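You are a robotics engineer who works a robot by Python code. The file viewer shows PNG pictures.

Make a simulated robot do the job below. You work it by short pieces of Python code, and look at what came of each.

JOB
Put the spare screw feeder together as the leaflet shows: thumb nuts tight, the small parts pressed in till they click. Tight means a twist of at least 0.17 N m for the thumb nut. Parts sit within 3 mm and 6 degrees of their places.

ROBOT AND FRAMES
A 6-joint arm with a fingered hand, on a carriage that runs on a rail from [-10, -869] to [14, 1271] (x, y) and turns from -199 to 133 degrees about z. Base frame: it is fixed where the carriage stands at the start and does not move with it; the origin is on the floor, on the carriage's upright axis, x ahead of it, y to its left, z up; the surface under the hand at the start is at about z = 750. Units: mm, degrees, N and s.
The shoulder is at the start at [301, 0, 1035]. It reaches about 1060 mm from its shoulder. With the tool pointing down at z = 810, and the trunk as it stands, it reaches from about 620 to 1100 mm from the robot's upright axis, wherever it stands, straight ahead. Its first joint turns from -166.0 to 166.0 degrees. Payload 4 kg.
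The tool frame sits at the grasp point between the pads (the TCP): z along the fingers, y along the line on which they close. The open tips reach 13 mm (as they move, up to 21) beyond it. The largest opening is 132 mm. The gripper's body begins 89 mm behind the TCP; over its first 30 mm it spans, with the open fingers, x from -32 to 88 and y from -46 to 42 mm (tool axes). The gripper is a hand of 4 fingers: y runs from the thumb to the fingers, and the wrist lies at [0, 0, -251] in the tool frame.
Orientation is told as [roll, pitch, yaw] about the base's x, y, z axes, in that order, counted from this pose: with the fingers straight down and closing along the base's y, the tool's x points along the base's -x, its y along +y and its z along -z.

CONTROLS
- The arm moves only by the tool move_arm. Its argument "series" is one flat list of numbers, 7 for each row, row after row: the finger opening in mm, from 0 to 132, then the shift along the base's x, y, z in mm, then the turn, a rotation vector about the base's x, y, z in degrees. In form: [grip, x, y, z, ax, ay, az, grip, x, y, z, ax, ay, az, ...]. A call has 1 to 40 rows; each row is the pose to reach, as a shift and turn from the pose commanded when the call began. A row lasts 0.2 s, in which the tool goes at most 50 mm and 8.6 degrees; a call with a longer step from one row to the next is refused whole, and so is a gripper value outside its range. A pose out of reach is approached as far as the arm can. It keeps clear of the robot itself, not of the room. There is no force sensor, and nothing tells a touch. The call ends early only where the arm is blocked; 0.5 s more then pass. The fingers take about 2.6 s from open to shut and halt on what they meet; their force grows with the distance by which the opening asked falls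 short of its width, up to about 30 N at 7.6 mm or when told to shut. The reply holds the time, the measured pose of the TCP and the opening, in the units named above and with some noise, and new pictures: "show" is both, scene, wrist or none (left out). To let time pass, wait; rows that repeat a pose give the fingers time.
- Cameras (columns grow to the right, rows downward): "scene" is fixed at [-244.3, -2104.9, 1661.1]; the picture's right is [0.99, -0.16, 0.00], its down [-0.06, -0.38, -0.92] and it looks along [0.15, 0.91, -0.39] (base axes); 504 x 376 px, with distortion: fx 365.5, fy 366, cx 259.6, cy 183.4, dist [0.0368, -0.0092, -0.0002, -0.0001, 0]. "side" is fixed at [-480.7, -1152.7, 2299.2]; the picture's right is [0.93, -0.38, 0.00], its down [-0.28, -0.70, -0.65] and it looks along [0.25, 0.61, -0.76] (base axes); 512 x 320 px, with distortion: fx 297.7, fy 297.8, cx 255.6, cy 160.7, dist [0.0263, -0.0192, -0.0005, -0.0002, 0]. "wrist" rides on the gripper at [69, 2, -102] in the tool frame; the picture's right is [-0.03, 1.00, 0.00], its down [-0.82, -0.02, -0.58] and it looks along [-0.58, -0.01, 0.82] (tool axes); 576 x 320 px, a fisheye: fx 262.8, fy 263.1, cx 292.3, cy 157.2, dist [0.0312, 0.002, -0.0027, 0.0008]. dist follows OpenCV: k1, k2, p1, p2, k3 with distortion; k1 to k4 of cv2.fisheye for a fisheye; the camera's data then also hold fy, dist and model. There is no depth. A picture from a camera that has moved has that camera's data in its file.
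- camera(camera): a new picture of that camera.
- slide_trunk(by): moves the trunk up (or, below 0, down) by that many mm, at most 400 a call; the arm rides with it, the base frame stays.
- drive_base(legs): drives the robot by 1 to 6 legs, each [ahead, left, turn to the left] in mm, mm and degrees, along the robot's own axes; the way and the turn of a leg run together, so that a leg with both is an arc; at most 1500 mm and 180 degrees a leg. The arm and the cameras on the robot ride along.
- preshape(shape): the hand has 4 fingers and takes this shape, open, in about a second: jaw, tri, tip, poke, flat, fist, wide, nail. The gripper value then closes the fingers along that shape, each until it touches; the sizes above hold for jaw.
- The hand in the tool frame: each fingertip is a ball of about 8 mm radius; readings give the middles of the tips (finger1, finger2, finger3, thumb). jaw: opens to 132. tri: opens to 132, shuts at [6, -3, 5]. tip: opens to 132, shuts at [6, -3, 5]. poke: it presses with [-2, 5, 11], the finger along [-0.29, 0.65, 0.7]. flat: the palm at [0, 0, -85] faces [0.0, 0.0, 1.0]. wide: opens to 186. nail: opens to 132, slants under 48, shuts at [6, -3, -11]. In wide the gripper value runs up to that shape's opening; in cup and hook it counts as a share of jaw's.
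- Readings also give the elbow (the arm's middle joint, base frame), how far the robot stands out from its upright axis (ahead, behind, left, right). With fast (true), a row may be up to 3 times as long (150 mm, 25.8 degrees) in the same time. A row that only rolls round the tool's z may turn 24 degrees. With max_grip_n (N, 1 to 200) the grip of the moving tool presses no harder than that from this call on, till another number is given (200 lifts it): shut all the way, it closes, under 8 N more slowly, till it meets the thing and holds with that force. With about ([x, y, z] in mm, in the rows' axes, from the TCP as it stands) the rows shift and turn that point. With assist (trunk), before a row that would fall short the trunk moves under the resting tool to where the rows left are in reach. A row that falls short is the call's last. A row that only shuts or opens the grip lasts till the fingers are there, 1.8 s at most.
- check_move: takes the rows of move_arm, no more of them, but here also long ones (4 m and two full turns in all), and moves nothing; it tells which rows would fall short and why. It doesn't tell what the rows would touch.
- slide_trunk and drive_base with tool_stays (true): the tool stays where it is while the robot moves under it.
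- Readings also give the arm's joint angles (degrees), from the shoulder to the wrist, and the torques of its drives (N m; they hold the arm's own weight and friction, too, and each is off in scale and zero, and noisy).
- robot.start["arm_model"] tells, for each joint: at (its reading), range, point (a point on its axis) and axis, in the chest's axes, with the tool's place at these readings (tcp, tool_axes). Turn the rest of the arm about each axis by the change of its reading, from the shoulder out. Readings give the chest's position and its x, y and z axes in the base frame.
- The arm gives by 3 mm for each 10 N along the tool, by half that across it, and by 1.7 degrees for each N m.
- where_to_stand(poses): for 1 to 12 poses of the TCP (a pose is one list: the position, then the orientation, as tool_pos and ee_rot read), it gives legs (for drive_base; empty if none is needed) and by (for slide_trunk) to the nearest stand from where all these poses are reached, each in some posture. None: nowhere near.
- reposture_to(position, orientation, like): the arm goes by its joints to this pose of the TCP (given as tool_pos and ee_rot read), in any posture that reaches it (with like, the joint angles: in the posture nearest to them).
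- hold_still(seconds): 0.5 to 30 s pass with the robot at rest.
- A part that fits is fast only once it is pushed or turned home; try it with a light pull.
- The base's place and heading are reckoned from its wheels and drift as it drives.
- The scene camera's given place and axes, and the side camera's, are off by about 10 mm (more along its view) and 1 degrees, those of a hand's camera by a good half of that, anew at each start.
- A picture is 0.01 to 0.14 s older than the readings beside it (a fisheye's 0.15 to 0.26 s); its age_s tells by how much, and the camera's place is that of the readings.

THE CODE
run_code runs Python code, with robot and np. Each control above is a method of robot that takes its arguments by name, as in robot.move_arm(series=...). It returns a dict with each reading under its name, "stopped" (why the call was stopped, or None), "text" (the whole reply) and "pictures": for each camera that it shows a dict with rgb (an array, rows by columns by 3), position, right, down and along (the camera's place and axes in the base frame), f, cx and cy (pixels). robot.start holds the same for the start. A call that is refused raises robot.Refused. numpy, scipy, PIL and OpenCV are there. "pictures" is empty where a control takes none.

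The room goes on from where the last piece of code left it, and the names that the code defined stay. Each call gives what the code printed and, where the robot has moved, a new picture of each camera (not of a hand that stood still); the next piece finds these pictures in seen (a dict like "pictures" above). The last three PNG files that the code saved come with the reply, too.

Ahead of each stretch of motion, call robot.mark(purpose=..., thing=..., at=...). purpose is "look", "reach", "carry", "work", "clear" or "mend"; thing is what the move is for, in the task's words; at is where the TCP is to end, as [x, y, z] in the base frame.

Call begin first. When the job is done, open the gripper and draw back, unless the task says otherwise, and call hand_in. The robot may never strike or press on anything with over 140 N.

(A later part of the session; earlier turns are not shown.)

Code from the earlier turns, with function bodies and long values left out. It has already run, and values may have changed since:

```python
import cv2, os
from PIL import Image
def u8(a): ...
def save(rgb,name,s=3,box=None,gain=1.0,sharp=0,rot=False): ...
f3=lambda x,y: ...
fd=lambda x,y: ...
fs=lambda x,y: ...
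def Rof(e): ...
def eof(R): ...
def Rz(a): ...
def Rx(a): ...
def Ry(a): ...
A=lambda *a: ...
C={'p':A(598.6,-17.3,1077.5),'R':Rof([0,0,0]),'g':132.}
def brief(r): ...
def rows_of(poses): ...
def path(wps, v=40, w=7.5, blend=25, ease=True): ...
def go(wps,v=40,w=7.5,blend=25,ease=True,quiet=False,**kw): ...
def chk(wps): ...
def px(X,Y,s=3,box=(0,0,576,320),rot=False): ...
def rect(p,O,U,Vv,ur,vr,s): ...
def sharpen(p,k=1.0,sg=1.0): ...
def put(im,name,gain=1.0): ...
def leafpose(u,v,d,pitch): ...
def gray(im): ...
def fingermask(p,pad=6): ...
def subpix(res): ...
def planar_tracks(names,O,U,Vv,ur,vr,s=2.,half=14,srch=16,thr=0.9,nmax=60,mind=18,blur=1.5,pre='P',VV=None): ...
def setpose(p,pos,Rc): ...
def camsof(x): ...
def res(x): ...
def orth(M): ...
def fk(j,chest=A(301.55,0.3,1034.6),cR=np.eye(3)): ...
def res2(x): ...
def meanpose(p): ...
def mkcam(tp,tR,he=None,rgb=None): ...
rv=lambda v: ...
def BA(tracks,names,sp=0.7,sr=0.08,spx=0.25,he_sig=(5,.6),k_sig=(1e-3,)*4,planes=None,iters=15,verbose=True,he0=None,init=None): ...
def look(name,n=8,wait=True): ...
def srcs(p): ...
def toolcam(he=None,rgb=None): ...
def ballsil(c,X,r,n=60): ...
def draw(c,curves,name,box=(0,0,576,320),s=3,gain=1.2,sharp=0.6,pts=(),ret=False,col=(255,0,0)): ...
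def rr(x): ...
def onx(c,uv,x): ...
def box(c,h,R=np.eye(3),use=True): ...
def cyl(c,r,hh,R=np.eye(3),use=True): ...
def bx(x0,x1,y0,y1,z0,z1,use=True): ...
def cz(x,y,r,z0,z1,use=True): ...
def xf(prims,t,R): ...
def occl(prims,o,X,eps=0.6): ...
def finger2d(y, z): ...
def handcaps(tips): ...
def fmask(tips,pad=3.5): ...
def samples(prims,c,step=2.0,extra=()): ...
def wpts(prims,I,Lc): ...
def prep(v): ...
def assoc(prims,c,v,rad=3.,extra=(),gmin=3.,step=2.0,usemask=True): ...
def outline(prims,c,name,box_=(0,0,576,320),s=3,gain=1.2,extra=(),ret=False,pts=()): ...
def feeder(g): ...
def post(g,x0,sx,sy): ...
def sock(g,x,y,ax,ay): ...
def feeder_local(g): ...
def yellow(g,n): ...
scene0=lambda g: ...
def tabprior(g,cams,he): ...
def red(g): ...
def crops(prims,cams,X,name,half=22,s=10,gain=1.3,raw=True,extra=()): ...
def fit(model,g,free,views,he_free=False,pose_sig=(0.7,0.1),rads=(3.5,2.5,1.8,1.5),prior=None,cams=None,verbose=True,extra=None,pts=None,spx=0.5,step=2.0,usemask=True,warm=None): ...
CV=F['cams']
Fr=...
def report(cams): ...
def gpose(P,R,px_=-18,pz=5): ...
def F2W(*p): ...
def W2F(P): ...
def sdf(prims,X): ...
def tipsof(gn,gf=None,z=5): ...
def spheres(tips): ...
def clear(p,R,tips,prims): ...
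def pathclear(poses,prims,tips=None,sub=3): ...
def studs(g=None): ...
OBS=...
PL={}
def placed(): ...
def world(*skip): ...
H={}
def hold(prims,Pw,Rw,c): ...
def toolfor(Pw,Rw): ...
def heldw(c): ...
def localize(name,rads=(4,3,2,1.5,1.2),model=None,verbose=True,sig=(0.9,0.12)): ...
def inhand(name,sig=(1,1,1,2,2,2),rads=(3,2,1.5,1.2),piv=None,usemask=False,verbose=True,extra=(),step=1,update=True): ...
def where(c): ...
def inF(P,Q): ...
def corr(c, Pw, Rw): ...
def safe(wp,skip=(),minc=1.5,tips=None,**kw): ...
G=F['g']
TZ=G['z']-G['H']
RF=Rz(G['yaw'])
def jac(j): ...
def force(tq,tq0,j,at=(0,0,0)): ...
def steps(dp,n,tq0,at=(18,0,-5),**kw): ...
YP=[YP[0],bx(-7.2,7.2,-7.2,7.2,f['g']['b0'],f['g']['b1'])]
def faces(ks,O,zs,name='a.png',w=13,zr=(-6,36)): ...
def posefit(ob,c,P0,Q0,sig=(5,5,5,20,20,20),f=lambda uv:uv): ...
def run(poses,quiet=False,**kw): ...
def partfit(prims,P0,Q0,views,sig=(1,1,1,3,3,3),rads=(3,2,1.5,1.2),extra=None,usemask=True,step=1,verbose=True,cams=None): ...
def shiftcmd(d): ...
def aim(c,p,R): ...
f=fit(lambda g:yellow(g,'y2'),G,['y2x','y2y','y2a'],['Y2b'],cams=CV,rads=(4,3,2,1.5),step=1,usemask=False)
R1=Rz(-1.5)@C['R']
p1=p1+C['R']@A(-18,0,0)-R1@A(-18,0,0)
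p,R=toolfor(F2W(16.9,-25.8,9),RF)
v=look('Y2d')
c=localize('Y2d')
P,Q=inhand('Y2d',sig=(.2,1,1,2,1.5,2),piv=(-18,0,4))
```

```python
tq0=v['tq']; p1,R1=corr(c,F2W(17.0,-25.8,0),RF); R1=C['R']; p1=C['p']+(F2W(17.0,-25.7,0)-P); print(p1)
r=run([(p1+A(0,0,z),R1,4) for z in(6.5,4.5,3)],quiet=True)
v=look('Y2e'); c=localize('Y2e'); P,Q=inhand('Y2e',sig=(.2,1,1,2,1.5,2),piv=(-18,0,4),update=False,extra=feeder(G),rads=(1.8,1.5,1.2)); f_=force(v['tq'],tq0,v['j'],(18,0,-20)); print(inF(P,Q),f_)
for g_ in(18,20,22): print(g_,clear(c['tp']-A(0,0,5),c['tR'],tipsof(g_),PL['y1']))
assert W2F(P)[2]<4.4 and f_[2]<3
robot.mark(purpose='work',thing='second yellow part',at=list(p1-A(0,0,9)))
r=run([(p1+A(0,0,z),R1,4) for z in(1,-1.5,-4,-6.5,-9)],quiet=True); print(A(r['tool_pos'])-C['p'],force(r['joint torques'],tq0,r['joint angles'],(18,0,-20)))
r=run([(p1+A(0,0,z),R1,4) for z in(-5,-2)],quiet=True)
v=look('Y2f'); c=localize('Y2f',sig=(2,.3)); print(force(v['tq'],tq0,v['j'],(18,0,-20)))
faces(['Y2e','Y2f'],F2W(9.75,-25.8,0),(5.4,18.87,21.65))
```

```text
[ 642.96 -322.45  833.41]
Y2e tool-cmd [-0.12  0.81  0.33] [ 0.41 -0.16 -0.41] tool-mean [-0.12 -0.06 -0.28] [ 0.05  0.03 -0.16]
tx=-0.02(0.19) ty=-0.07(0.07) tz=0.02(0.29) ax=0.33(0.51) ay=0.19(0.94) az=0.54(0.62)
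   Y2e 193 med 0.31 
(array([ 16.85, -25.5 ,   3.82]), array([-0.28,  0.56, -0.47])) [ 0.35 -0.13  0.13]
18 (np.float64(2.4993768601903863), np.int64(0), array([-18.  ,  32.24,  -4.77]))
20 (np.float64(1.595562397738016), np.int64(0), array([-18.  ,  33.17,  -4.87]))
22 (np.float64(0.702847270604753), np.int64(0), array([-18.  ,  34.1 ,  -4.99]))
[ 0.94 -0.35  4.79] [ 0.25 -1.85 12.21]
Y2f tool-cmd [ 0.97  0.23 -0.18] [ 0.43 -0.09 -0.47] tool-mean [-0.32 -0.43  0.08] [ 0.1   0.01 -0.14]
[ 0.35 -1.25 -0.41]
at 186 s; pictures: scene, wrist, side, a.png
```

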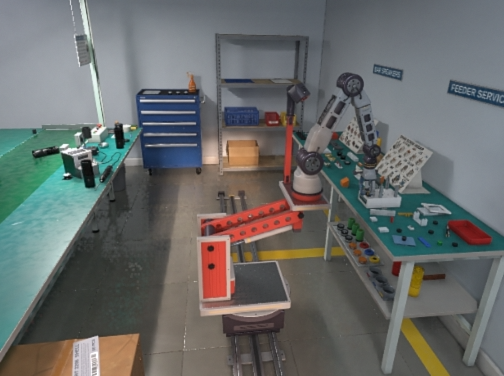

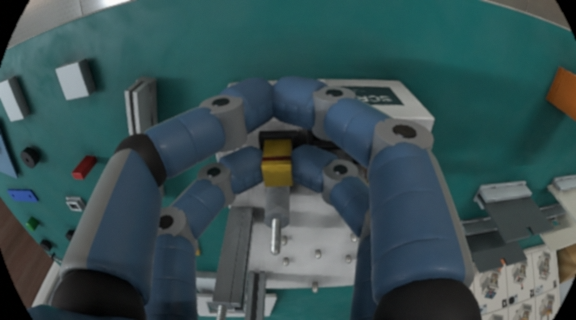

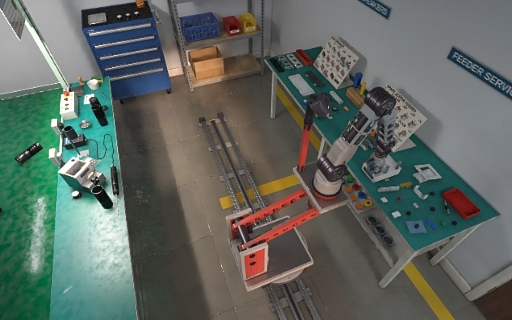

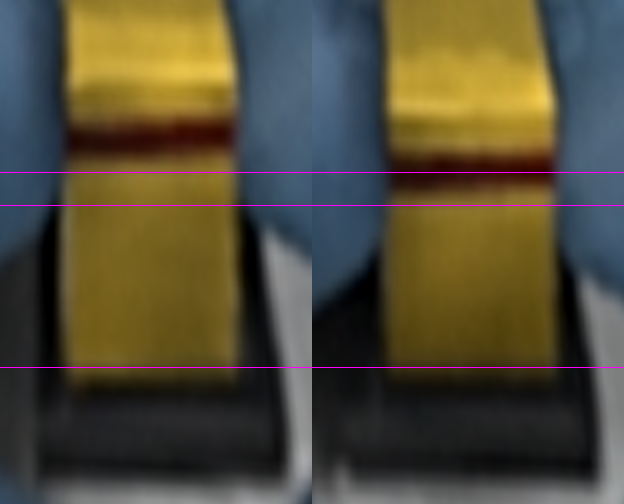

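```python
ks=['Y2f']
for i,z in enumerate((-.5,1,2.5,4)):
    r=run([(p1+A(0,0,z),R1,4)],quiet=True); k=f'Y2g{i}'; v=look(k); c=localize(k,sig=(2,.3)); ks.append(k); print(force(v['tq'],tq0,v['j'],(18,0,-20)),v['tq'])
    P,Q=partfit(YP,F2W(16.9,-25.8,W2F(where(c)[0])[2]*.5+.5),RF,[k],(.3,.5,2,3,1,3),extra=feeder(G),usemask=False,rads=(1.8,1.5,1.2),verbose=False); print(W2F(P),W2F(where(c)[0]))
    if W2F(P)[2]>2: break
faces(ks,F2W(9.75,-25.8,0),(5.4,18.87,21.65))
```

```text
Y2g0 tool-cmd [ 0.96  0.76 -0.99] [ 0.4   0.05 -0.56] tool-mean [ 0.32 -0.22 -0.32] [ 0.04  0.07 -0.18]
[-0.17 -3.14 -3.25] [-1.29, -15.78, 0.11, -2.86, 0.1, -0.08, -0.01]
[ 17.11 -26.29   0.37] [ 17.89 -25.41  -1.04]
Y2g1 tool-cmd [0.39 0.81 0.11] [ 0.44 -0.09 -0.51] tool-mean [0.02 0.18 0.43] [ 0.01  0.06 -0.16]
[ 0.3  -0.6   0.38] [0.05, -14.13, 0.08, -2.04, 0.03, 0.17, -0.02]
[ 16.92 -26.08   0.65] [ 17.37 -25.33   1.6 ]
Y2g2 tool-cmd [0.33 0.82 0.85] [ 0.46 -0.06 -0.5 ] tool-mean [ 0.19 -0.03  0.54] [ 0.07  0.11 -0.22]
[-0.12  0.07  0.44] [0.19, -14.23, 0.28, -2.24, -0.04, 0.06, 0.02]
[ 16.88 -25.6    2.82] [ 17.3  -25.32   3.84]
at 190 s; pictures: scene, wrist, side, a.png
```

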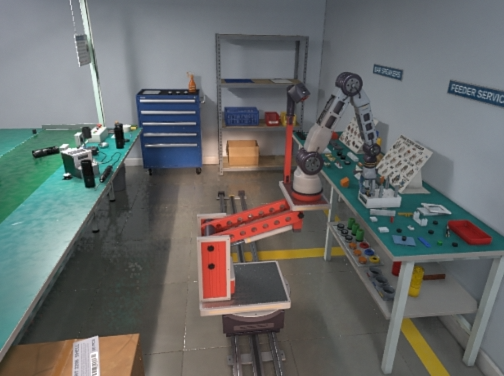

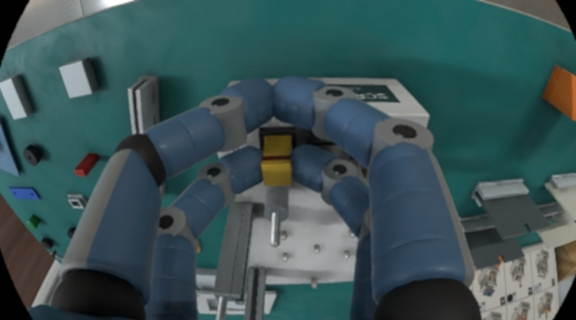

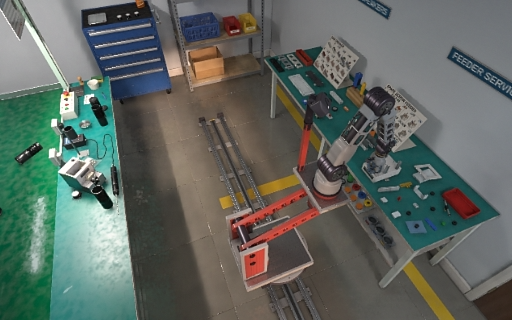

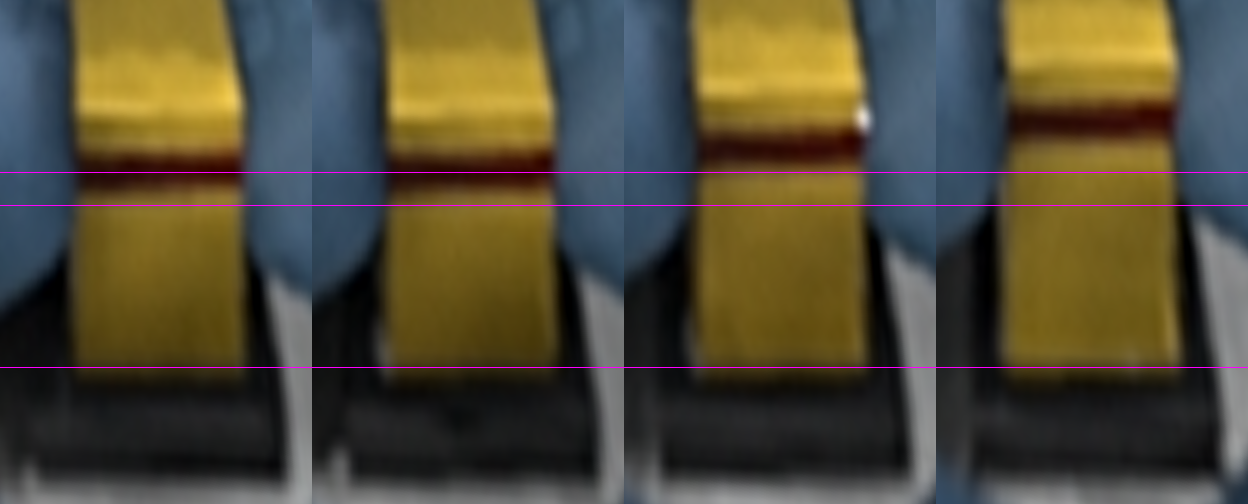

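```python
r=run([(p1+A(-.2,-.3,z),R1,4) for z in(5,8,8,5.5,3.5)],quiet=True); f_=force(r['joint torques'],tq0,r['joint angles'],(18,0,-20)); print(f_)
assert f_[2]<3
r=run([(p1+A(-.2,-.5,z),R1,4) for z in(1,-2,-5,-8,-11)],quiet=True); print(A(r['tool_pos'])-C['p'],force(r['joint torques'],tq0,r['joint angles'],(18,0,-20)))
r=run([(p1+A(-.2,-.8,z),R1,4) for z in(-7.5,-5)],quiet=True); print(force(r['joint torques'],tq0,r['joint angles'],(18,0,-20)))
robot.mark(purpose='clear',thing='second yellow part',at=list(p1+A(0,0,3)))
r=run([(C['p'],R1,19.5),(p1+A(-.2,-.8,3),R1,19.5)],quiet=True)
H.clear(); PL['y2']=xf(YP,F2W(16.9,-25.8,0),RF)
v=look('Y2h'); c=localize('Y2h')
faces(['Y2f','Y2g1','Y2h'],F2W(9.75,-25.8,0),(5.4,18.87,21.65))
```

```text
[ 0.14  0.54 -0.73]
[2.04 1.05 6.99] [ 0.08 -0.53 14.31]
[ 0.28 -0.99  4.49]
Y2h tool-cmd [0.69 0.94 0.37] [ 0.43 -0.18 -0.46] tool-mean [-0.34 -0.29  0.36] [ 0.04 -0.03 -0.1 ]
at 195 s; pictures: scene, wrist, side, a.png
```

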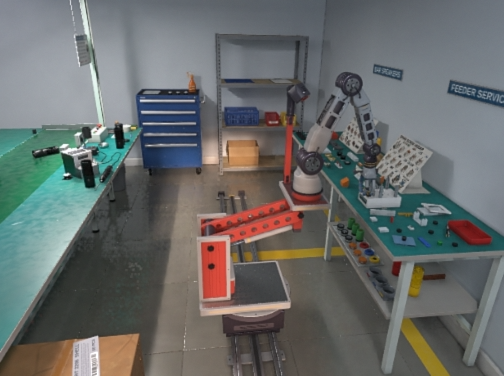

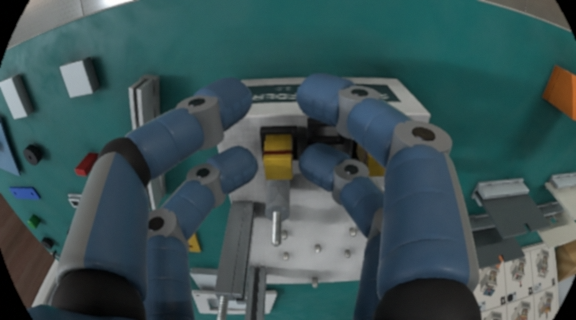

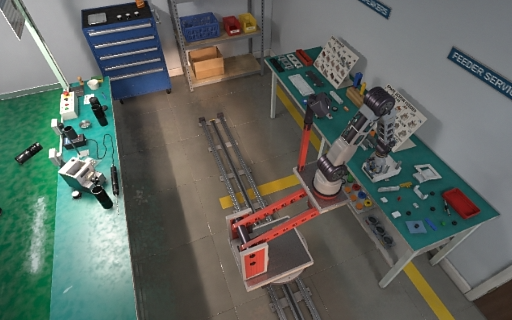

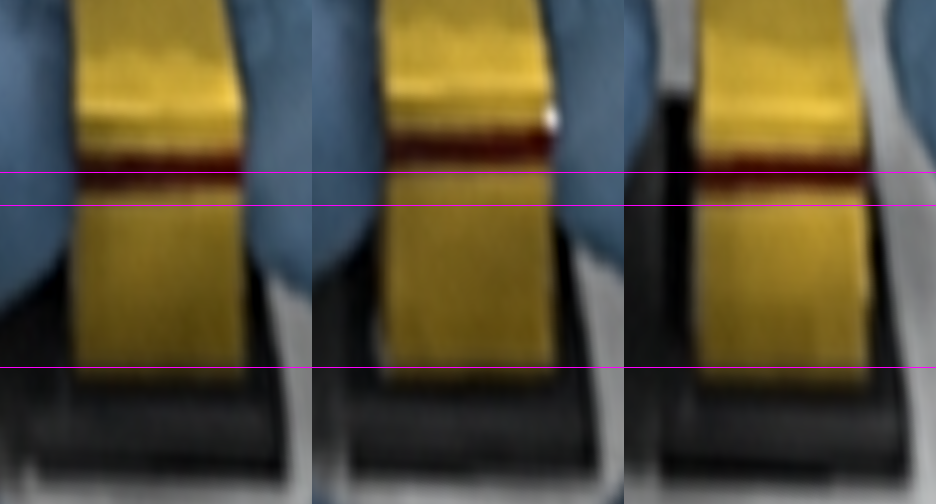

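```python
R=Rof([0,0,G['yaw']]); pg,Rg=aim(c,gpose(F2W(17.0,25.8,17.5),R),R); pg+=A(0,.3,0)
robot.mark(purpose='reach',thing='first yellow part',at=list(pg))
r=safe([(C['p']+A(0,0,22),None,None),(pg+A(0,0,26),Rg,None),(pg+A(0,0,17),Rg,None)],v=14,blend=6,minc=.5)
v=look('Z10'); c=localize('Z10'); pg,Rg=aim(c,gpose(F2W(17.0,25.8,17.5),R),R)
r=go([(pg,Rg,None)],v=8)
v=look('Z11'); c=localize('Z11'); tq0=v['tq']; print('part in tool',(F2W(16.9,25.8,17.5)-c['tp'])@c['tR'],tq0)
faces(['Z9','Z10','Z11'],F2W(9.75,25.8,0),(5.4,18.87,21.65))
```

```text
clear (np.float64(1.7), 'row', 0, 'of', 8, 'prim', array([ 661., -322.,  823.]), 'hand', array([-18.,  18.,   5.]))
t 197.4 pos [644.5, -270.3, 849.1] rot [-0.5, 0.0, -0.7] grip 19.0 stop None | cmd [ 643.  -271.   849.2] [-0.4  0.2 -0.4]
Z10 tool-cmd [ 0.84 -0.42  0.96] [ 0.02 -0.13 -0.29] tool-mean [-0.48 -0.67  0.62] [ 0.02 -0.01  0.04]
t 199.2 pos [643.3, -267.2, 831.7] rot [0.0, -0.1, -0.7] grip 19.0 stop None | cmd [ 642.9 -269.9  831.6] [-0.   0.1 -0.5]
Z11 tool-cmd [0.04 0.79 0.13] [ 0.04 -0.14 -0.09] tool-mean [-0.5  -0.78  0.  ] [-0.    0.06  0.07]
part in tool [-18.71  -1.27   4.18] [0.02, -14.99, 0.03, -2.27, -0.04, 0.12, 0.01]
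at 200 s; pictures: scene, wrist, side, a.png
```

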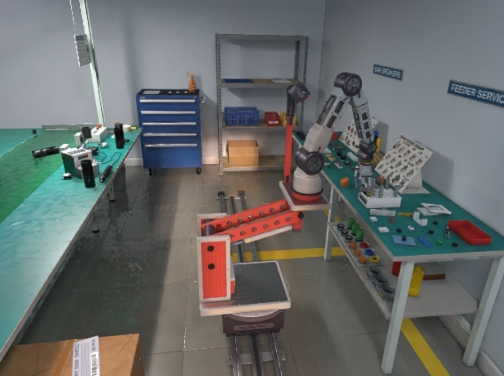

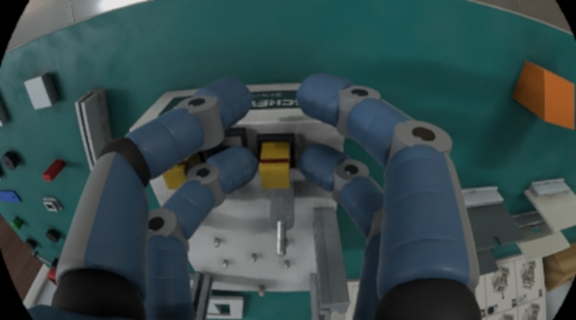

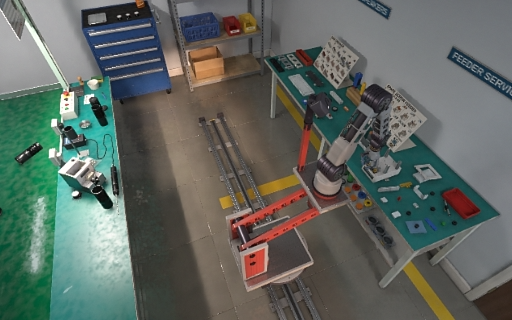

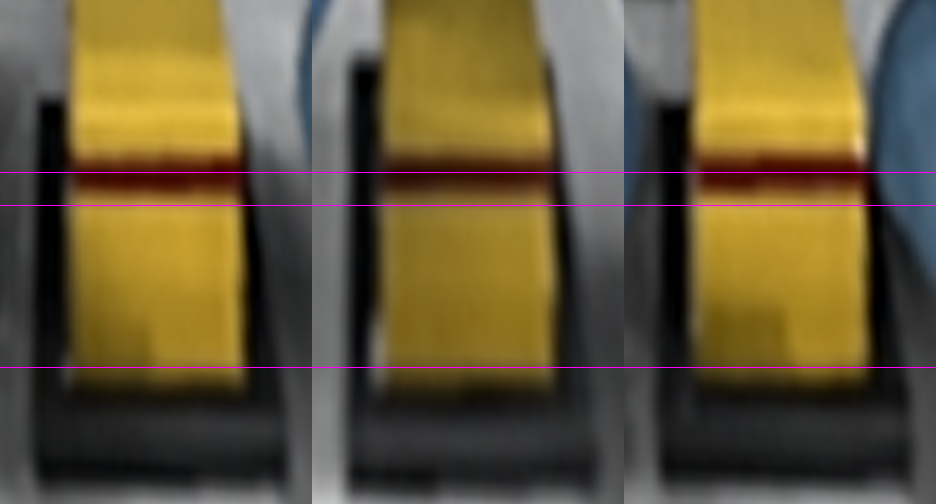

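```python
p1=C['p']+A(.5,-1.1,0); R=C['R']
robot.mark(purpose='work',thing='first yellow part',at=list(p1))
r=run([(p1,R,16),(p1-A(0,0,2.5),R,4),(p1-A(0,0,2.5),R,4)],quiet=True); ks=['Z11']
v=look('Z12'); c=localize('Z12',verbose=False); ks.append('Z12'); f_=force(v['tq'],tq0,v['j'],(18,0,-20)); print(f_,v['tq'],v['tips'])
z=-2.5
for i in range(5):
    if f_[2]<-2.2: break
    dz=float(np.clip((f_[2]+2.8)/2.0,.6,2)); z+=dz
    r=run([(p1+A(0,0,z),R,4)],quiet=True); k=f'Z13{i}'; v=look(k); c=localize(k); ks.append(k); fo=f_; f_=force(v['tq'],tq0,v['j'],(18,0,-20)); print(z,f_,v['tq'])
    if z>2: break
faces(ks,F2W(9.75,25.8,0),(5.4,18.87,21.65))
```

```text
[-0.21  0.88 -0.68] [0.49, -15.45, 0.29, -2.26, -0.08, 0.07, 0.0] [[18.2, 4.5, 1.0], [-17.6, 11.2, 4.1], [-18.4, -12.6, 4.7], [18.4, -6.7, 2.0]]
Z130 tool-cmd [0.21 0.83 0.52] [ 0.09 -0.15 -0.15] tool-mean [-0.31 -0.38  0.14] [0.   0.01 0.08]
-1.4396253640301127 [-0.95  0.39  1.75] [0.3, -14.58, 0.26, -2.44, -0.06, -0.09, 0.01]
Z131 tool-cmd [0.17 0.89 0.51] [ 0.08 -0.18 -0.16] tool-mean [-0.28  0.05  0.3 ] [-0.01  0.03  0.05]
0.5603746359698873 [-0.59  0.11  1.06] [0.09, -14.7, 0.25, -2.43, -0.06, -0.01, 0.01]
Z132 tool-cmd [ 0.01 -0.11  0.51] [ 0.09 -0.23 -0.16] tool-mean [-0.34 -0.1   0.02] [-0.   -0.    0.08]
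2.488970969679902 [-0.25  0.11  1.46] [-0.06, -14.37, 0.21, -2.23, -0.08, 0.1, 0.04]
at 205 s; pictures: scene, wrist, side, a.png
```

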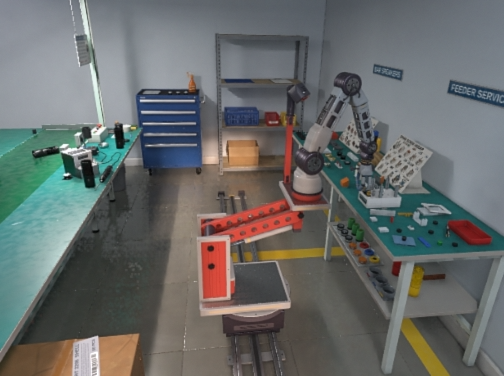

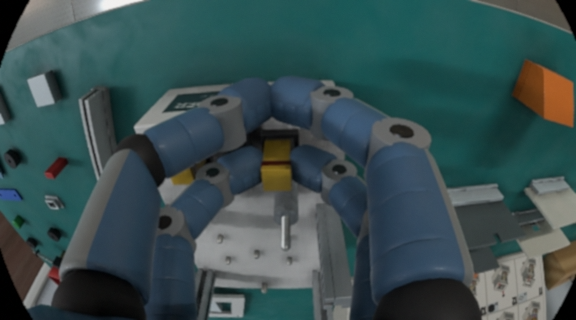

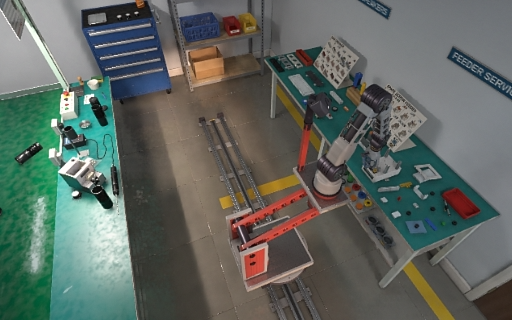

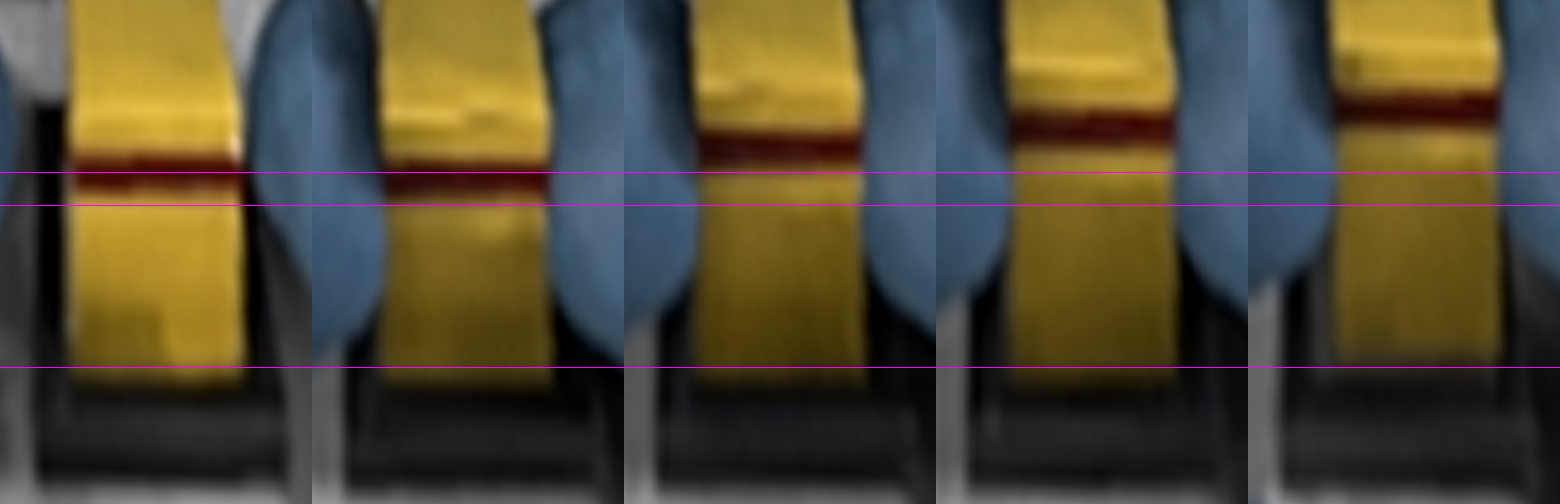

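```python
hold(YP,F2W(16.9,25.8,0),RF,CV['Z12']); PL.pop('y1'); P,Q=inhand('Z132',sig=(.2,1,2,2,1,2),piv=(-18,0,4),rads=(2,1.5,1.2)); print(inF(P,Q))
c=CV['Z132']; p1=C['p']+(F2W(17.0,25.8,0)-P)
robot.mark(purpose='mend',thing='first yellow part',at=list(p1+A(0,0,8)))
r=run([(p1+A(0,0,z),R,4) for z in(10,18,26,28,26,18,11,8)],quiet=True)
v=look('Z14'); c=localize('Z14'); tq0=v['tq']; P,Q=inhand('Z14',sig=(.2,1,1,2,1,2),piv=(-18,0,4),rads=(2,1.5,1.2)); print(inF(P,Q))
p1=C['p']+(F2W(17.0,25.7,0)-P)
r=run([(p1+A(0,0,z),R,4) for z in(6.5,4.5,3)],quiet=True)
v=look('Z15'); c=localize('Z15'); P,Q=where(c); f_=force(v['tq'],tq0,v['j'],(18,0,-20)); print(inF(P,Q),f_)
assert W2F(P)[2]<4.4 and f_[2]<3
robot.mark(purpose='work',thing='first yellow part',at=list(p1-A(0,0,11)))
r=run([(p1+A(0,0,z),R,4) for z in(1,-2,-5,-8,-11.5)],quiet=True); print(A(r['tool_pos'])-C['p'],force(r['joint torques'],tq0,r['joint angles'],(18,0,-20)))
r=run([(p1+A(0,.4,z),R,4) for z in(-8,-5.5)],quiet=True); print(force(r['joint torques'],tq0,r['joint angles'],(18,0,-20)))
robot.mark(purpose='clear',thing='first yellow part',at=list(p1+A(0,0,14)))
r=run([(C['p'],R,19.5),(p1+A(0,.4,3),R,19.5),(p1+A(0,.4,14),R,19.5)],quiet=True)
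H.clear(); PL['y1']=xf(YP,F2W(16.9,25.8,0),RF)
v=look('Z16'); c=localize('Z16')
faces(['Z5','Z9','Z10','Z16'],F2W(9.75,25.8,0),(5.4,18.87,21.65))
```

```text
tx=-0.07(0.19) ty=-0.07(0.07) tz=-0.10(0.30) ax=0.09(0.48) ay=0.66(0.62) az=0.63(0.61)
   Z132 210 med 0.36 
(array([17.39, 24.66,  5.46]), array([-0.1 ,  0.6 , -0.67]))
Z14 tool-cmd [ 0.27 -0.03  0.19] [ 0.05 -0.18 -0.19] tool-mean [-0.26 -0.4   0.33] [-0.01  0.02  0.03]
tx=-0.04(0.18) ty=0.02(0.06) tz=0.13(0.28) ax=-0.10(0.38) ay=0.33(0.52) az=0.03(0.56)
   Z14 211 med 0.26 
(array([17.2 , 25.91,  7.53]), array([-0.04,  0.99, -0.73]))
Z15 tool-cmd [0.45 0.82 0.25] [ 0.05 -0.14 -0.19] tool-mean [-0.23  0.02 -0.4 ] [0.02 0.04 0.08]
(array([17.15, 26.56,  3.05]), array([-0.04,  1.02, -0.72])) [-0.24 -0.82  0.23]
[0.8  0.1  8.67] [-4.79  0.63 24.49]
[-1.87 -0.38 11.77]
Z16 tool-cmd [ 0.48 -0.57 -0.8 ] [ 0.2   0.11 -0.09] tool-mean [-0.03 -0.43 -0.25] [0.01 0.05 0.13]
at 213 s; pictures: scene, wrist, side, a.png
```

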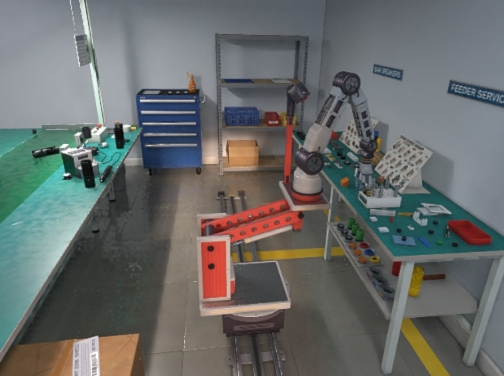

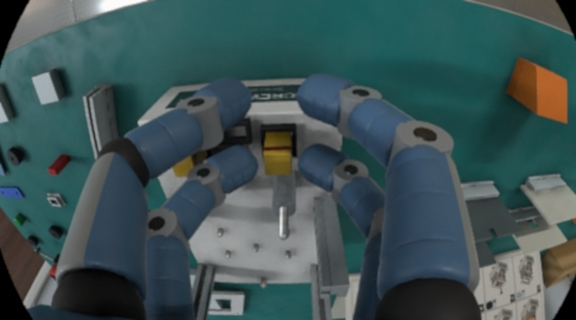

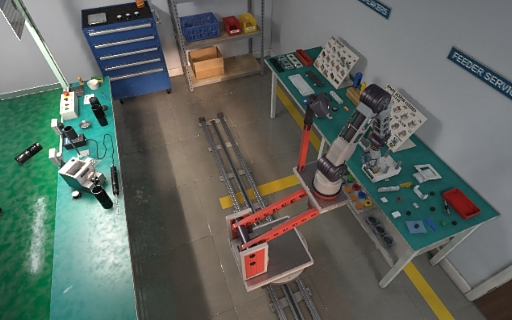

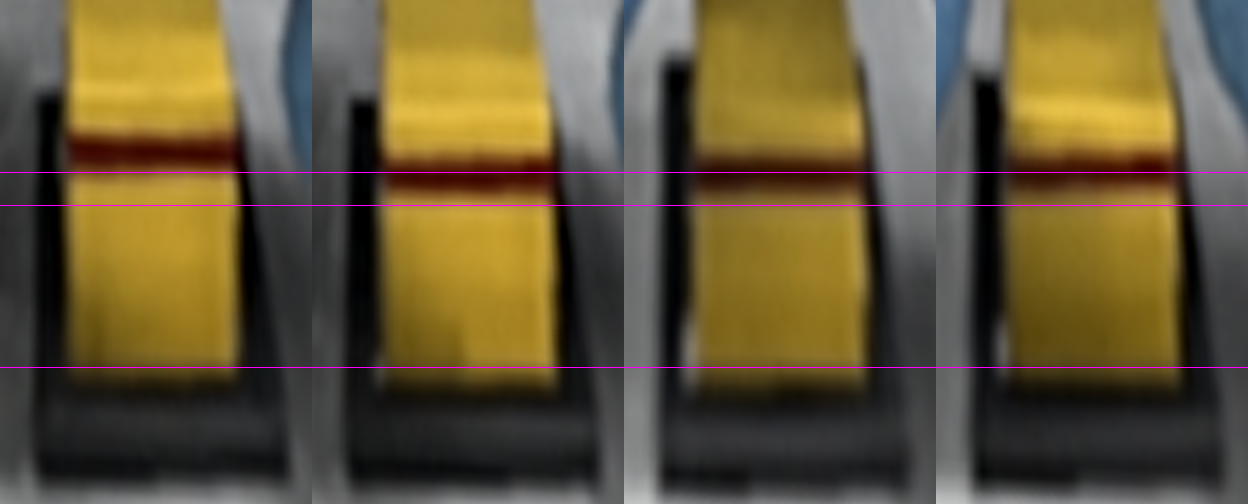

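```python
Wd=[p for p in world('table')]
res_=[]
for yaw in(-90,90):
  for pair in(-18,18):
    for th in(0,5,10,15,20,25,30,35):
      for roll in(0,-4):
        for oy in(-3,0,3):
          for hz in(25,):
            R=Ry(roll)@Rof([0,0,yaw+G['yaw']])@Ry(-th*np.sign(pair))
            other=R@A(-2*pair,0,0)
            if other[2]<-.1: R=Ry(roll)@Rof([0,0,yaw+G['yaw']])@Ry(th*np.sign(pair))
            cl=[]
            for zb,g_ in((2,6),(2,13),(0,6)):
                p=gpose(F2W(9.26,oy,zb+hz),R,pair); cl.append(clear(p,R,tipsof(g_),Wd)[0])
            res_.append((round(min(cl[:2]),1),np.round(cl,1),yaw,pair,th,roll,oy,hz))
res_.sort(key=lambda t:-t[0])
for t in res_[:12]: print(t)
print()
for t in [t for t in res_ if t[5]==0][:16]: print(t)
R=Rof([0,0,0])
for zb,hz in((3,27),(4,27),(4,26)): print(zb,hz,[clear(gpose(F2W(9.26,0,zb+hz),R),R,tipsof(g_),Wd)[0].round(1) for g_ in(13,18)])
```

```text
(np.float64(0.1), array([2.3, 0.1, 1.2]), -90, -18, 35, -4, 3, 25)
(np.float64(0.1), array([2.3, 0.1, 1.2]), 90, 18, 35, -4, 3, 25)
(np.float64(0.0), array([2.3, 0. , 1.3]), -90, 18, 35, -4, -3, 25)
(np.float64(0.0), array([2.3, 0. , 1.3]), 90, -18, 35, -4, -3, 25)
(np.float64(-0.3), array([ 0.1, -0.3, -1.2]), -90, -18, 35, -4, 0, 25)
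(np.float64(-0.3), array([ 0.1, -0.3, -1.1]), -90, 18, 35, -4, 0, 25)
(np.float64(-0.3), array([ 0.1, -0.3, -1.1]), 90, -18, 35, -4, 0, 25)
(np.float64(-0.3), array([ 0.1, -0.3, -1.2]), 90, 18, 35, -4, 0, 25)
(np.float64(-0.4), array([ 0.5, -0.4, -0.5]), -90, -18, 30, -4, -3, 25)
(np.float64(-0.4), array([ 0.5, -0.4, -0.5]), 90, 18, 30, -4, -3, 25)
(np.float64(-0.5), array([ 0.5, -0.5, -0.4]), -90, 18, 30, -4, 3, 25)
(np.float64(-0.5), array([ 0.5, -0.5, -0.4]), 90, -18, 30, -4, 3, 25)

(np.float64(-1.6), array([-1.6, -1.6, -2. ]), -90, -18, 0, 0, 3, 25)
(np.float64(-1.6), array([-1.6, -1.6, -2. ]), -90, 18, 0, 0, -3, 25)
(np.float64(-1.6), array([-1.6, -1.6, -2. ]), 90, -18, 0, 0, -3, 25)
(np.float64(-1.6), array([-1.6, -1.6, -2. ]), 90, 18, 0, 0, 3, 25)
(np.float64(-1.9), array([-0.9, -1.9, -1.3]), -90, -18, 5, 0, 3, 25)
(np.float64(-1.9), array([-0.9, -1.9, -1.3]), -90, 18, 5, 0, -3, 25)
(np.float64(-1.9), array([-0.9, -1.9, -1.3]), 90, -18, 5, 0, -3, 25)
(np.float64(-1.9), array([-0.9, -1.9, -1.3]), 90, 18, 5, 0, 3, 25)
(np.float64(-2.0), array([-1.9, -2. , -2.8]), -90, -18, 35, 0, 0, 25)
(np.float64(-2.0), array([-1.9, -2. , -2.8]), -90, 18, 35, 0, 0, 25)
(np.float64(-2.0), array([-1.9, -2. , -2.8]), 90, -18, 35, 0, 0, 25)
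(np.float64(-2.0), array([-1.9, -2. , -2.8]), 90, 18, 35, 0, 0, 25)
(np.float64(-2.8), array([-1.2, -2.8, -2.4]), -90, -18, 30, 0, -3, 25)
(np.float64(-2.8), array([-0.2, -2.8, -0.9]), -90, -18, 35, 0, 3, 25)
(np.float64(-2.8), array([-1.2, -2.8, -2.4]), -90, 18, 30, 0, 3, 25)
(np.float64(-2.8), array([-0.2, -2.8, -0.9]), -90, 18, 35, 0, -3, 25)
3 27 [np.float64(-1.5), np.float64(-2.7)]
4 27 [np.float64(-0.7), np.float64(-1.8)]
4 26 [np.float64(-1.5), np.float64(-2.7)]
at 213 s; pictures: none, as the robot has not moved
```

```python
def topview(k,xr,yr,z,s=3,name=None,gain=1.3,grid=50):
    # picture: x up, y to the left
    im=u8(rect(sharpen(CV[k],.6),A(0,0,z),A(0,-1,0),A(1,0,0),(-yr[1],-yr[0]),xr,s)*gain).copy()
    for x in range(int(np.ceil(xr[0]/grid))*grid,int(xr[1]),grid):
        r_=int((xr[1]-x)*s); cv2.line(im,(0,r_),(14,r_),(255,255,0),1); cv2.putText(im,str(x),(16,r_+4),0,.45,(255,255,0),1)
        for y in range(int(np.ceil(yr[0]/grid))*grid,int(yr[1]),grid): cv2.drawMarker(im,(int((yr[1]-y)*s),r_),(255,255,0),cv2.MARKER_CROSS,7,1)
    for y in range(int(np.ceil(yr[0]/grid))*grid,int(yr[1]),grid): cv2.putText(im,str(y),(int((yr[1]-y)*s)-18,14),0,.45,(255,255,0),1)
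    if name: Image.fromarray(im).save(name)
    return im
topview('A1',(600,1120),(-900,-350),TZ+3,2.6,'a.png'); topview('Y2h',(580,1000),(-900,-380),TZ+3,2.6,'b.png')
```

```text
at 213 s; pictures: a.png, b.png
```

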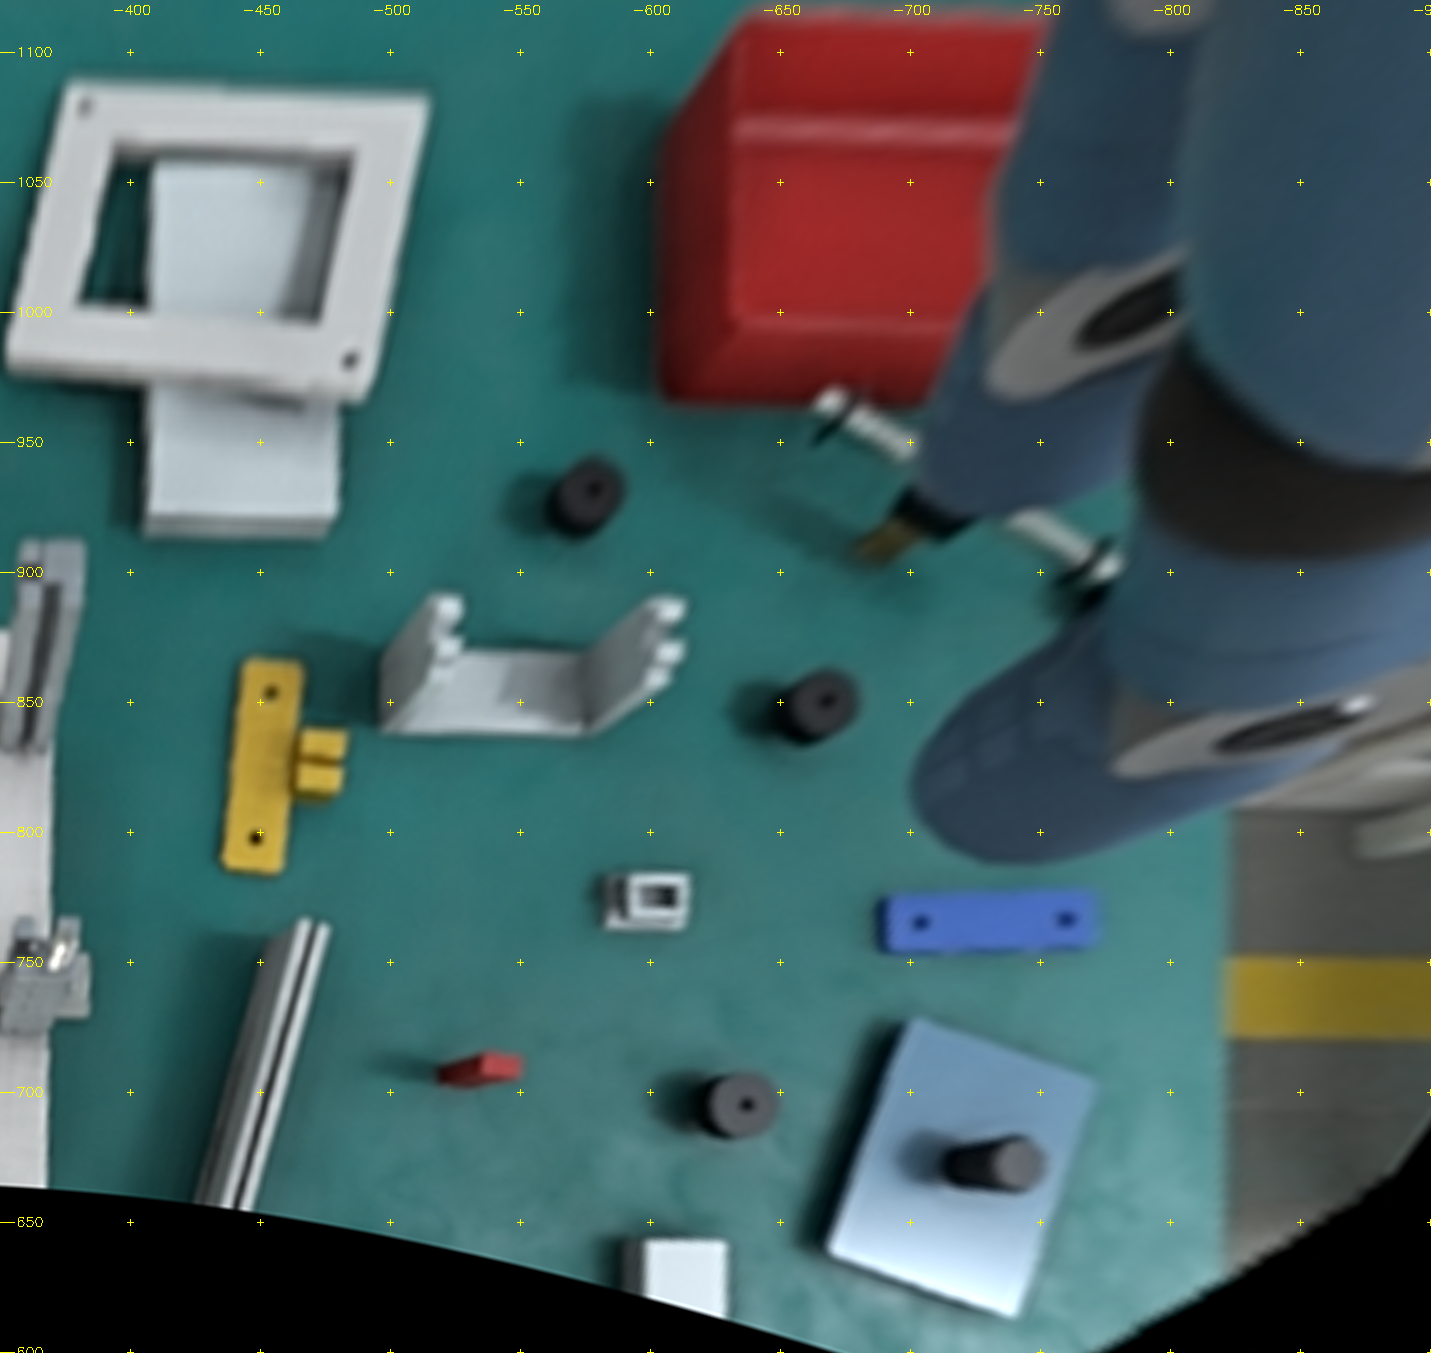

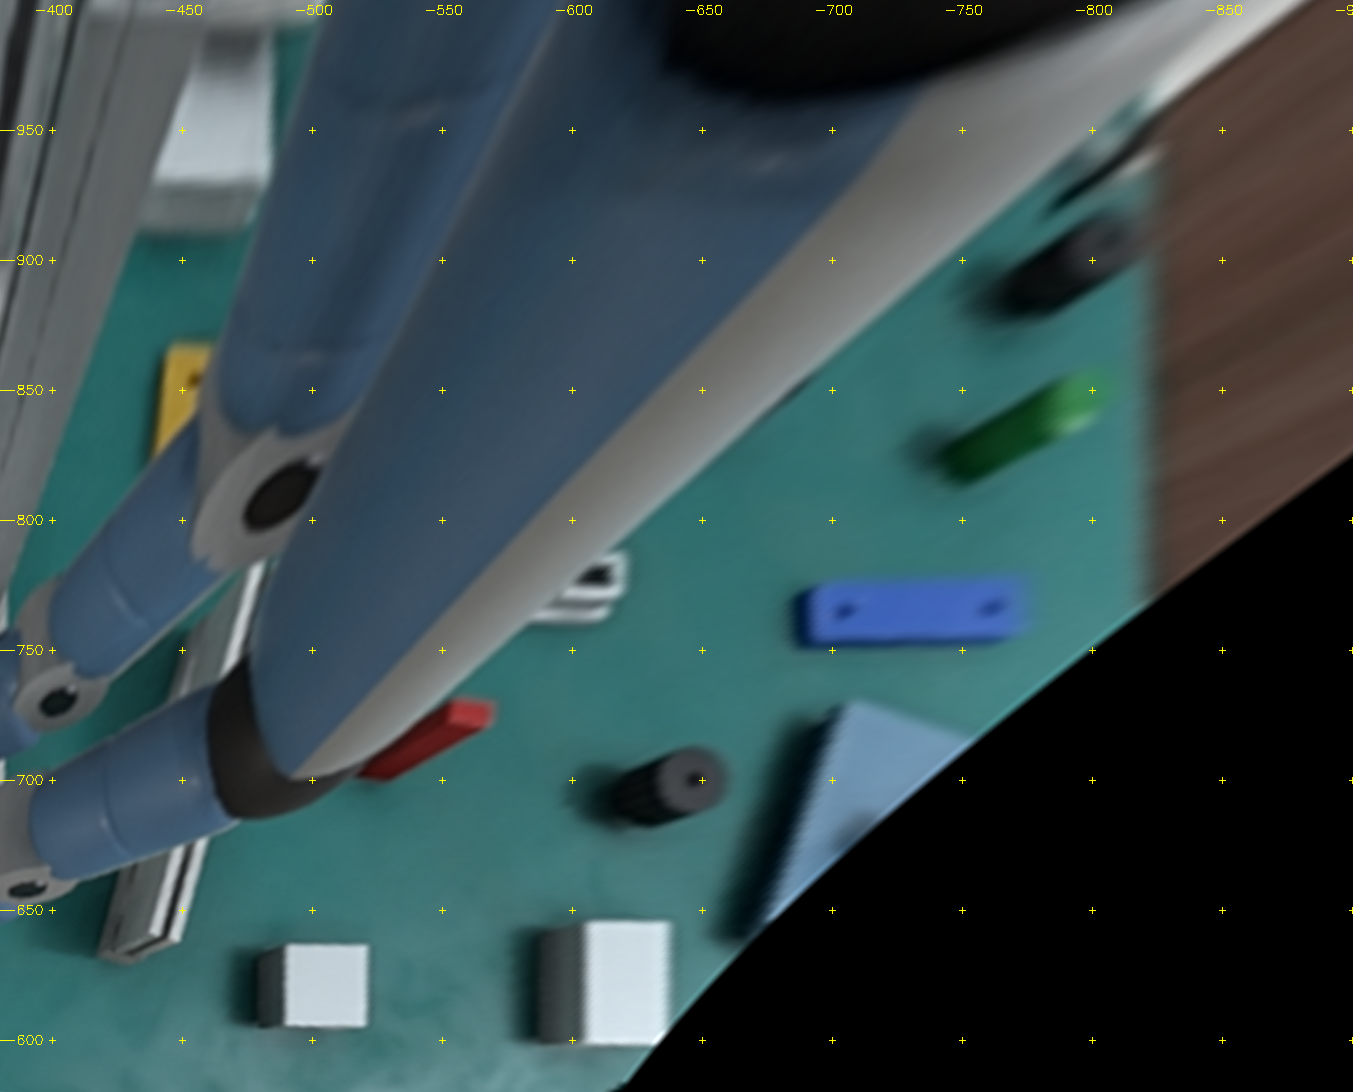

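```python
OBS['rail']=[box((695,-443,TZ+14),(67,8,14),Rz(-15))]
OBS['blocks']=[bx(605,638,-512,-478,TZ,TZ+12),bx(598,646,-622,-586,TZ,TZ+14),bx(760,786,-610,-582,TZ,TZ+16),bx(838,868,-582,-495,TZ,TZ+42),bx(913,1050,-480,-404,TZ,TZ+14),bx(965,1075,-800,-604,TZ,TZ+42)]
OBS['frame']=[bx(940,1060,-505,-360,TZ,TZ+45)]
for i,(x,y) in enumerate([(693,-628),(845,-660),(924,-570),(888,-778)]): OBS[f'n{i}']=[cz(x,y,12,TZ,TZ+13)]
OBS['guide']=[bx(784,868,-482,-436,TZ,TZ+10)]; OBS['shim']=[bx(754,778,-770,-688,TZ,TZ+4)]; OBS['lid']=[box((671,-718,TZ+2),(47,40,2),Rz(-20)),cz(671,-718,9,TZ,TZ+26)]
OBS['brush']=[box((915,-695,TZ+18),(10,62,18),Rz(-30))]; OBS['green']=[cz(824,-752,9,TZ,TZ+20)]
OBS['w1']=[bx(615,665,-62,-5,TZ,TZ+45)]; OBS['w2']=[bx(855,925,-40,30,TZ,TZ+45)]
RP=[box((0,0,15),(4,7,15))]; Pr,Qr=A(706.8,-526.6,TZ),Rz(-8); OBS['red']=xf(RP,Pr,Qr)
R=Qr@Rof([0,8,0]); p=gpose(Pr+Qr@A(-.8,0,26),R); print(p)
robot.mark(purpose='reach',thing='red part',at=list(p))
r=safe([(C['p']+A(-4,0,28),None,None),((640,-400,865),Rz(-3)@Rof([0,3,0]),26),(p+A(-3,4,55),R,26),(p+A(0,0,26),R,26)],v=38,blend=20,minc=1)
v=look('Ra'); c=localize('Ra')
f=fit(red,dict(Fr['g'],a=4,b=7,h=30),['x','y','h','a','b','yaw'],['Ra','A1','A2','A3','Y1a'],cams=CV,rads=(3,2,1.5,1.2),step=1,usemask=False,prior={'yaw':10})
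outline(red(f['g']),c,'a.png',(200,80,360,220),7,1.4)
```

```text
[ 689.05 -524.1   783.55]
clear (np.float64(3.7), 'row', 0, 'of', 11, 'prim', array([ 662., -271.,  823.]), 'hand', array([-18., -18.,   5.]))
t 215.6 pos [688.5, -523.8, 808.4] rot [0.0, 7.9, -8.1] grip 25.4 stop None | cmd [ 689.  -524.1  809.6] [ 0.  8. -8.]
Ra tool-cmd [-0.1  -0.83 -1.66] [-0.07 -0.19 -0.14] tool-mean [-0.09 -1.14 -0.85] [-0.04 -0.06 -0.05]
x=705.95(0.11) y=-526.43(0.08) h=28.85(0.34) a=3.48(0.10) b=6.73(0.07) yaw=-7.99(0.97)
   Ra 128 med 0.13 
   A1 55 med 0.19 
   A2 66 med 0.17 
   A3 48 med 0.21 
   Y1a 48 med 0.29
at 216 s; pictures: scene, wrist, side, a.png
```

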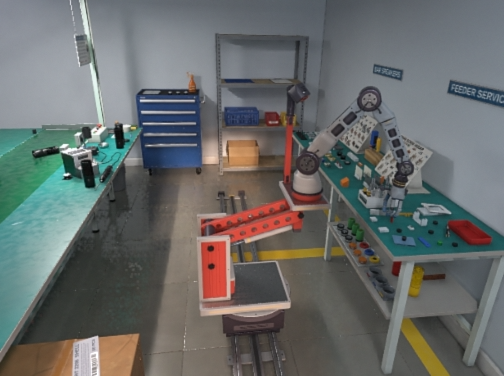

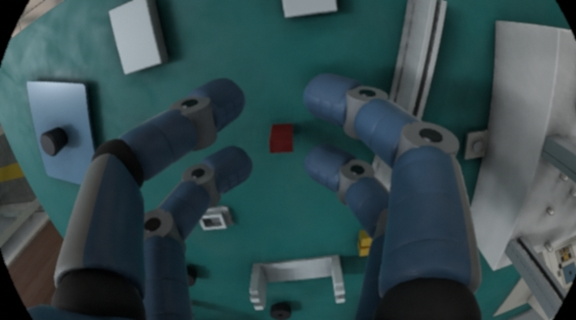

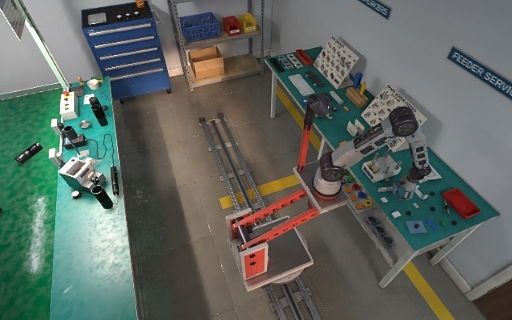

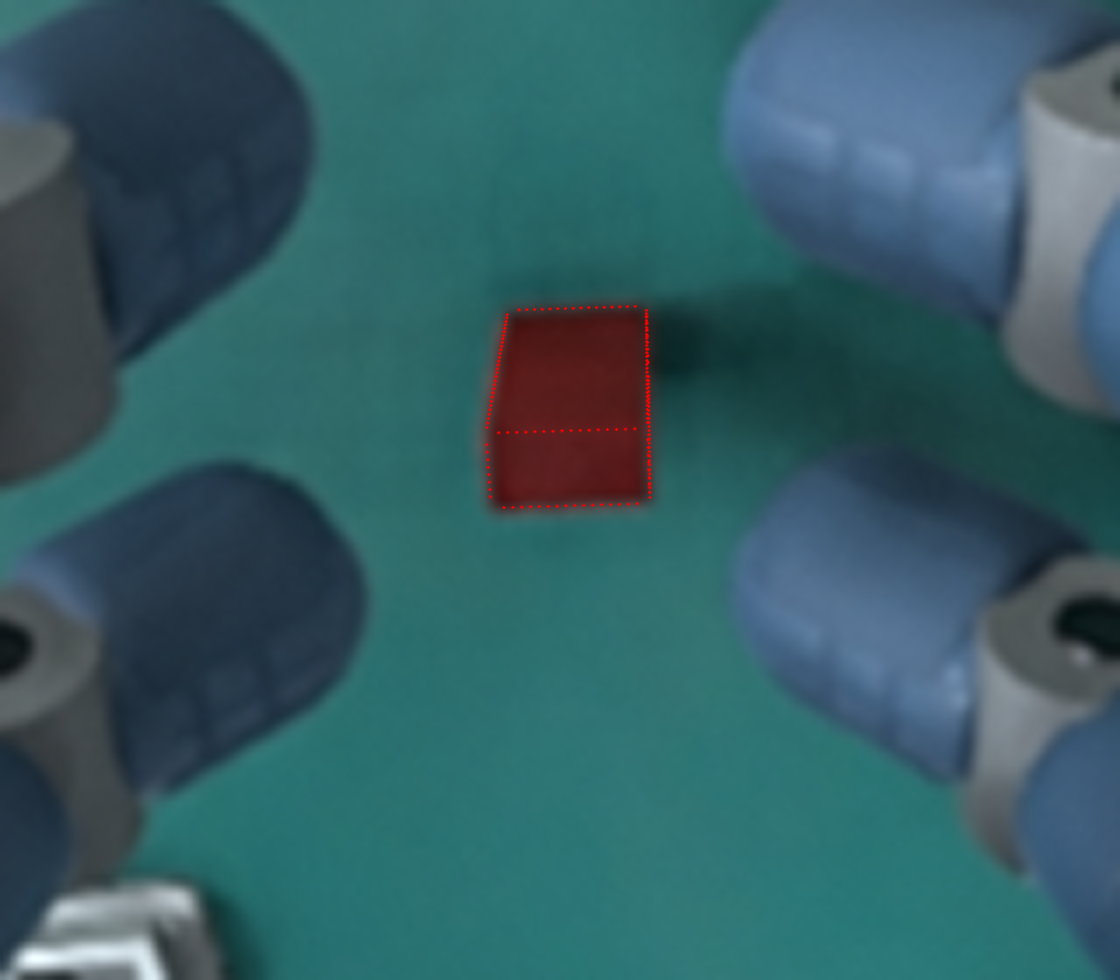

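```python
RP=[box((0,0,14.45),(3.6,6.8,14.45))]; Pr,Qr=A(f['g']['x'],f['g']['y'],TZ),Rz(f['g']['yaw'])
R=Qr@Rof([0,8,0]); p=gpose(Pr+Qr@A(-.3,0,25),R); p1,R1=aim(c,p,R)
r=go([(p1,R1,26)],v=12)
v=look('Rb'); c=localize('Rb')
P,Q=partfit(RP,Pr,Qr,['Rb'],(1,1,.01,.01,.01,3),usemask=False); print(P,'pinch in part',(c['tp']+c['tR']@A(-18,0,5)-P)@Q)
outline(feeder(G)+xf(RP,P,Q),c,'a.png',(200,80,360,220),7,1.4)
```

```text
t 217.4 pos [689.8, -523.4, 784.8] rot [0.1, 7.8, -8.1] grip 25.4 stop None | cmd [ 688.8 -523.2  784.2] [ 0.   8.2 -7.8]
Rb tool-cmd [ 0.38 -0.67  0.19] [-0.07  0.12 -0.27] tool-mean [ 0.19 -0.7  -0.37] [-0.04 -0.01 -0.  ]
tx=0.13(0.12) ty=-0.20(0.07) tz=-0.00(0.01) ax=-0.00(0.01) ay=-0.00(0.01) az=-0.26(1.12)
   Rb 144 med 0.15 
[ 706.08 -526.63  750.1 ] pinch in part [-0.05  0.36 26.77]
at 218 s; pictures: scene, wrist, side, a.png
```

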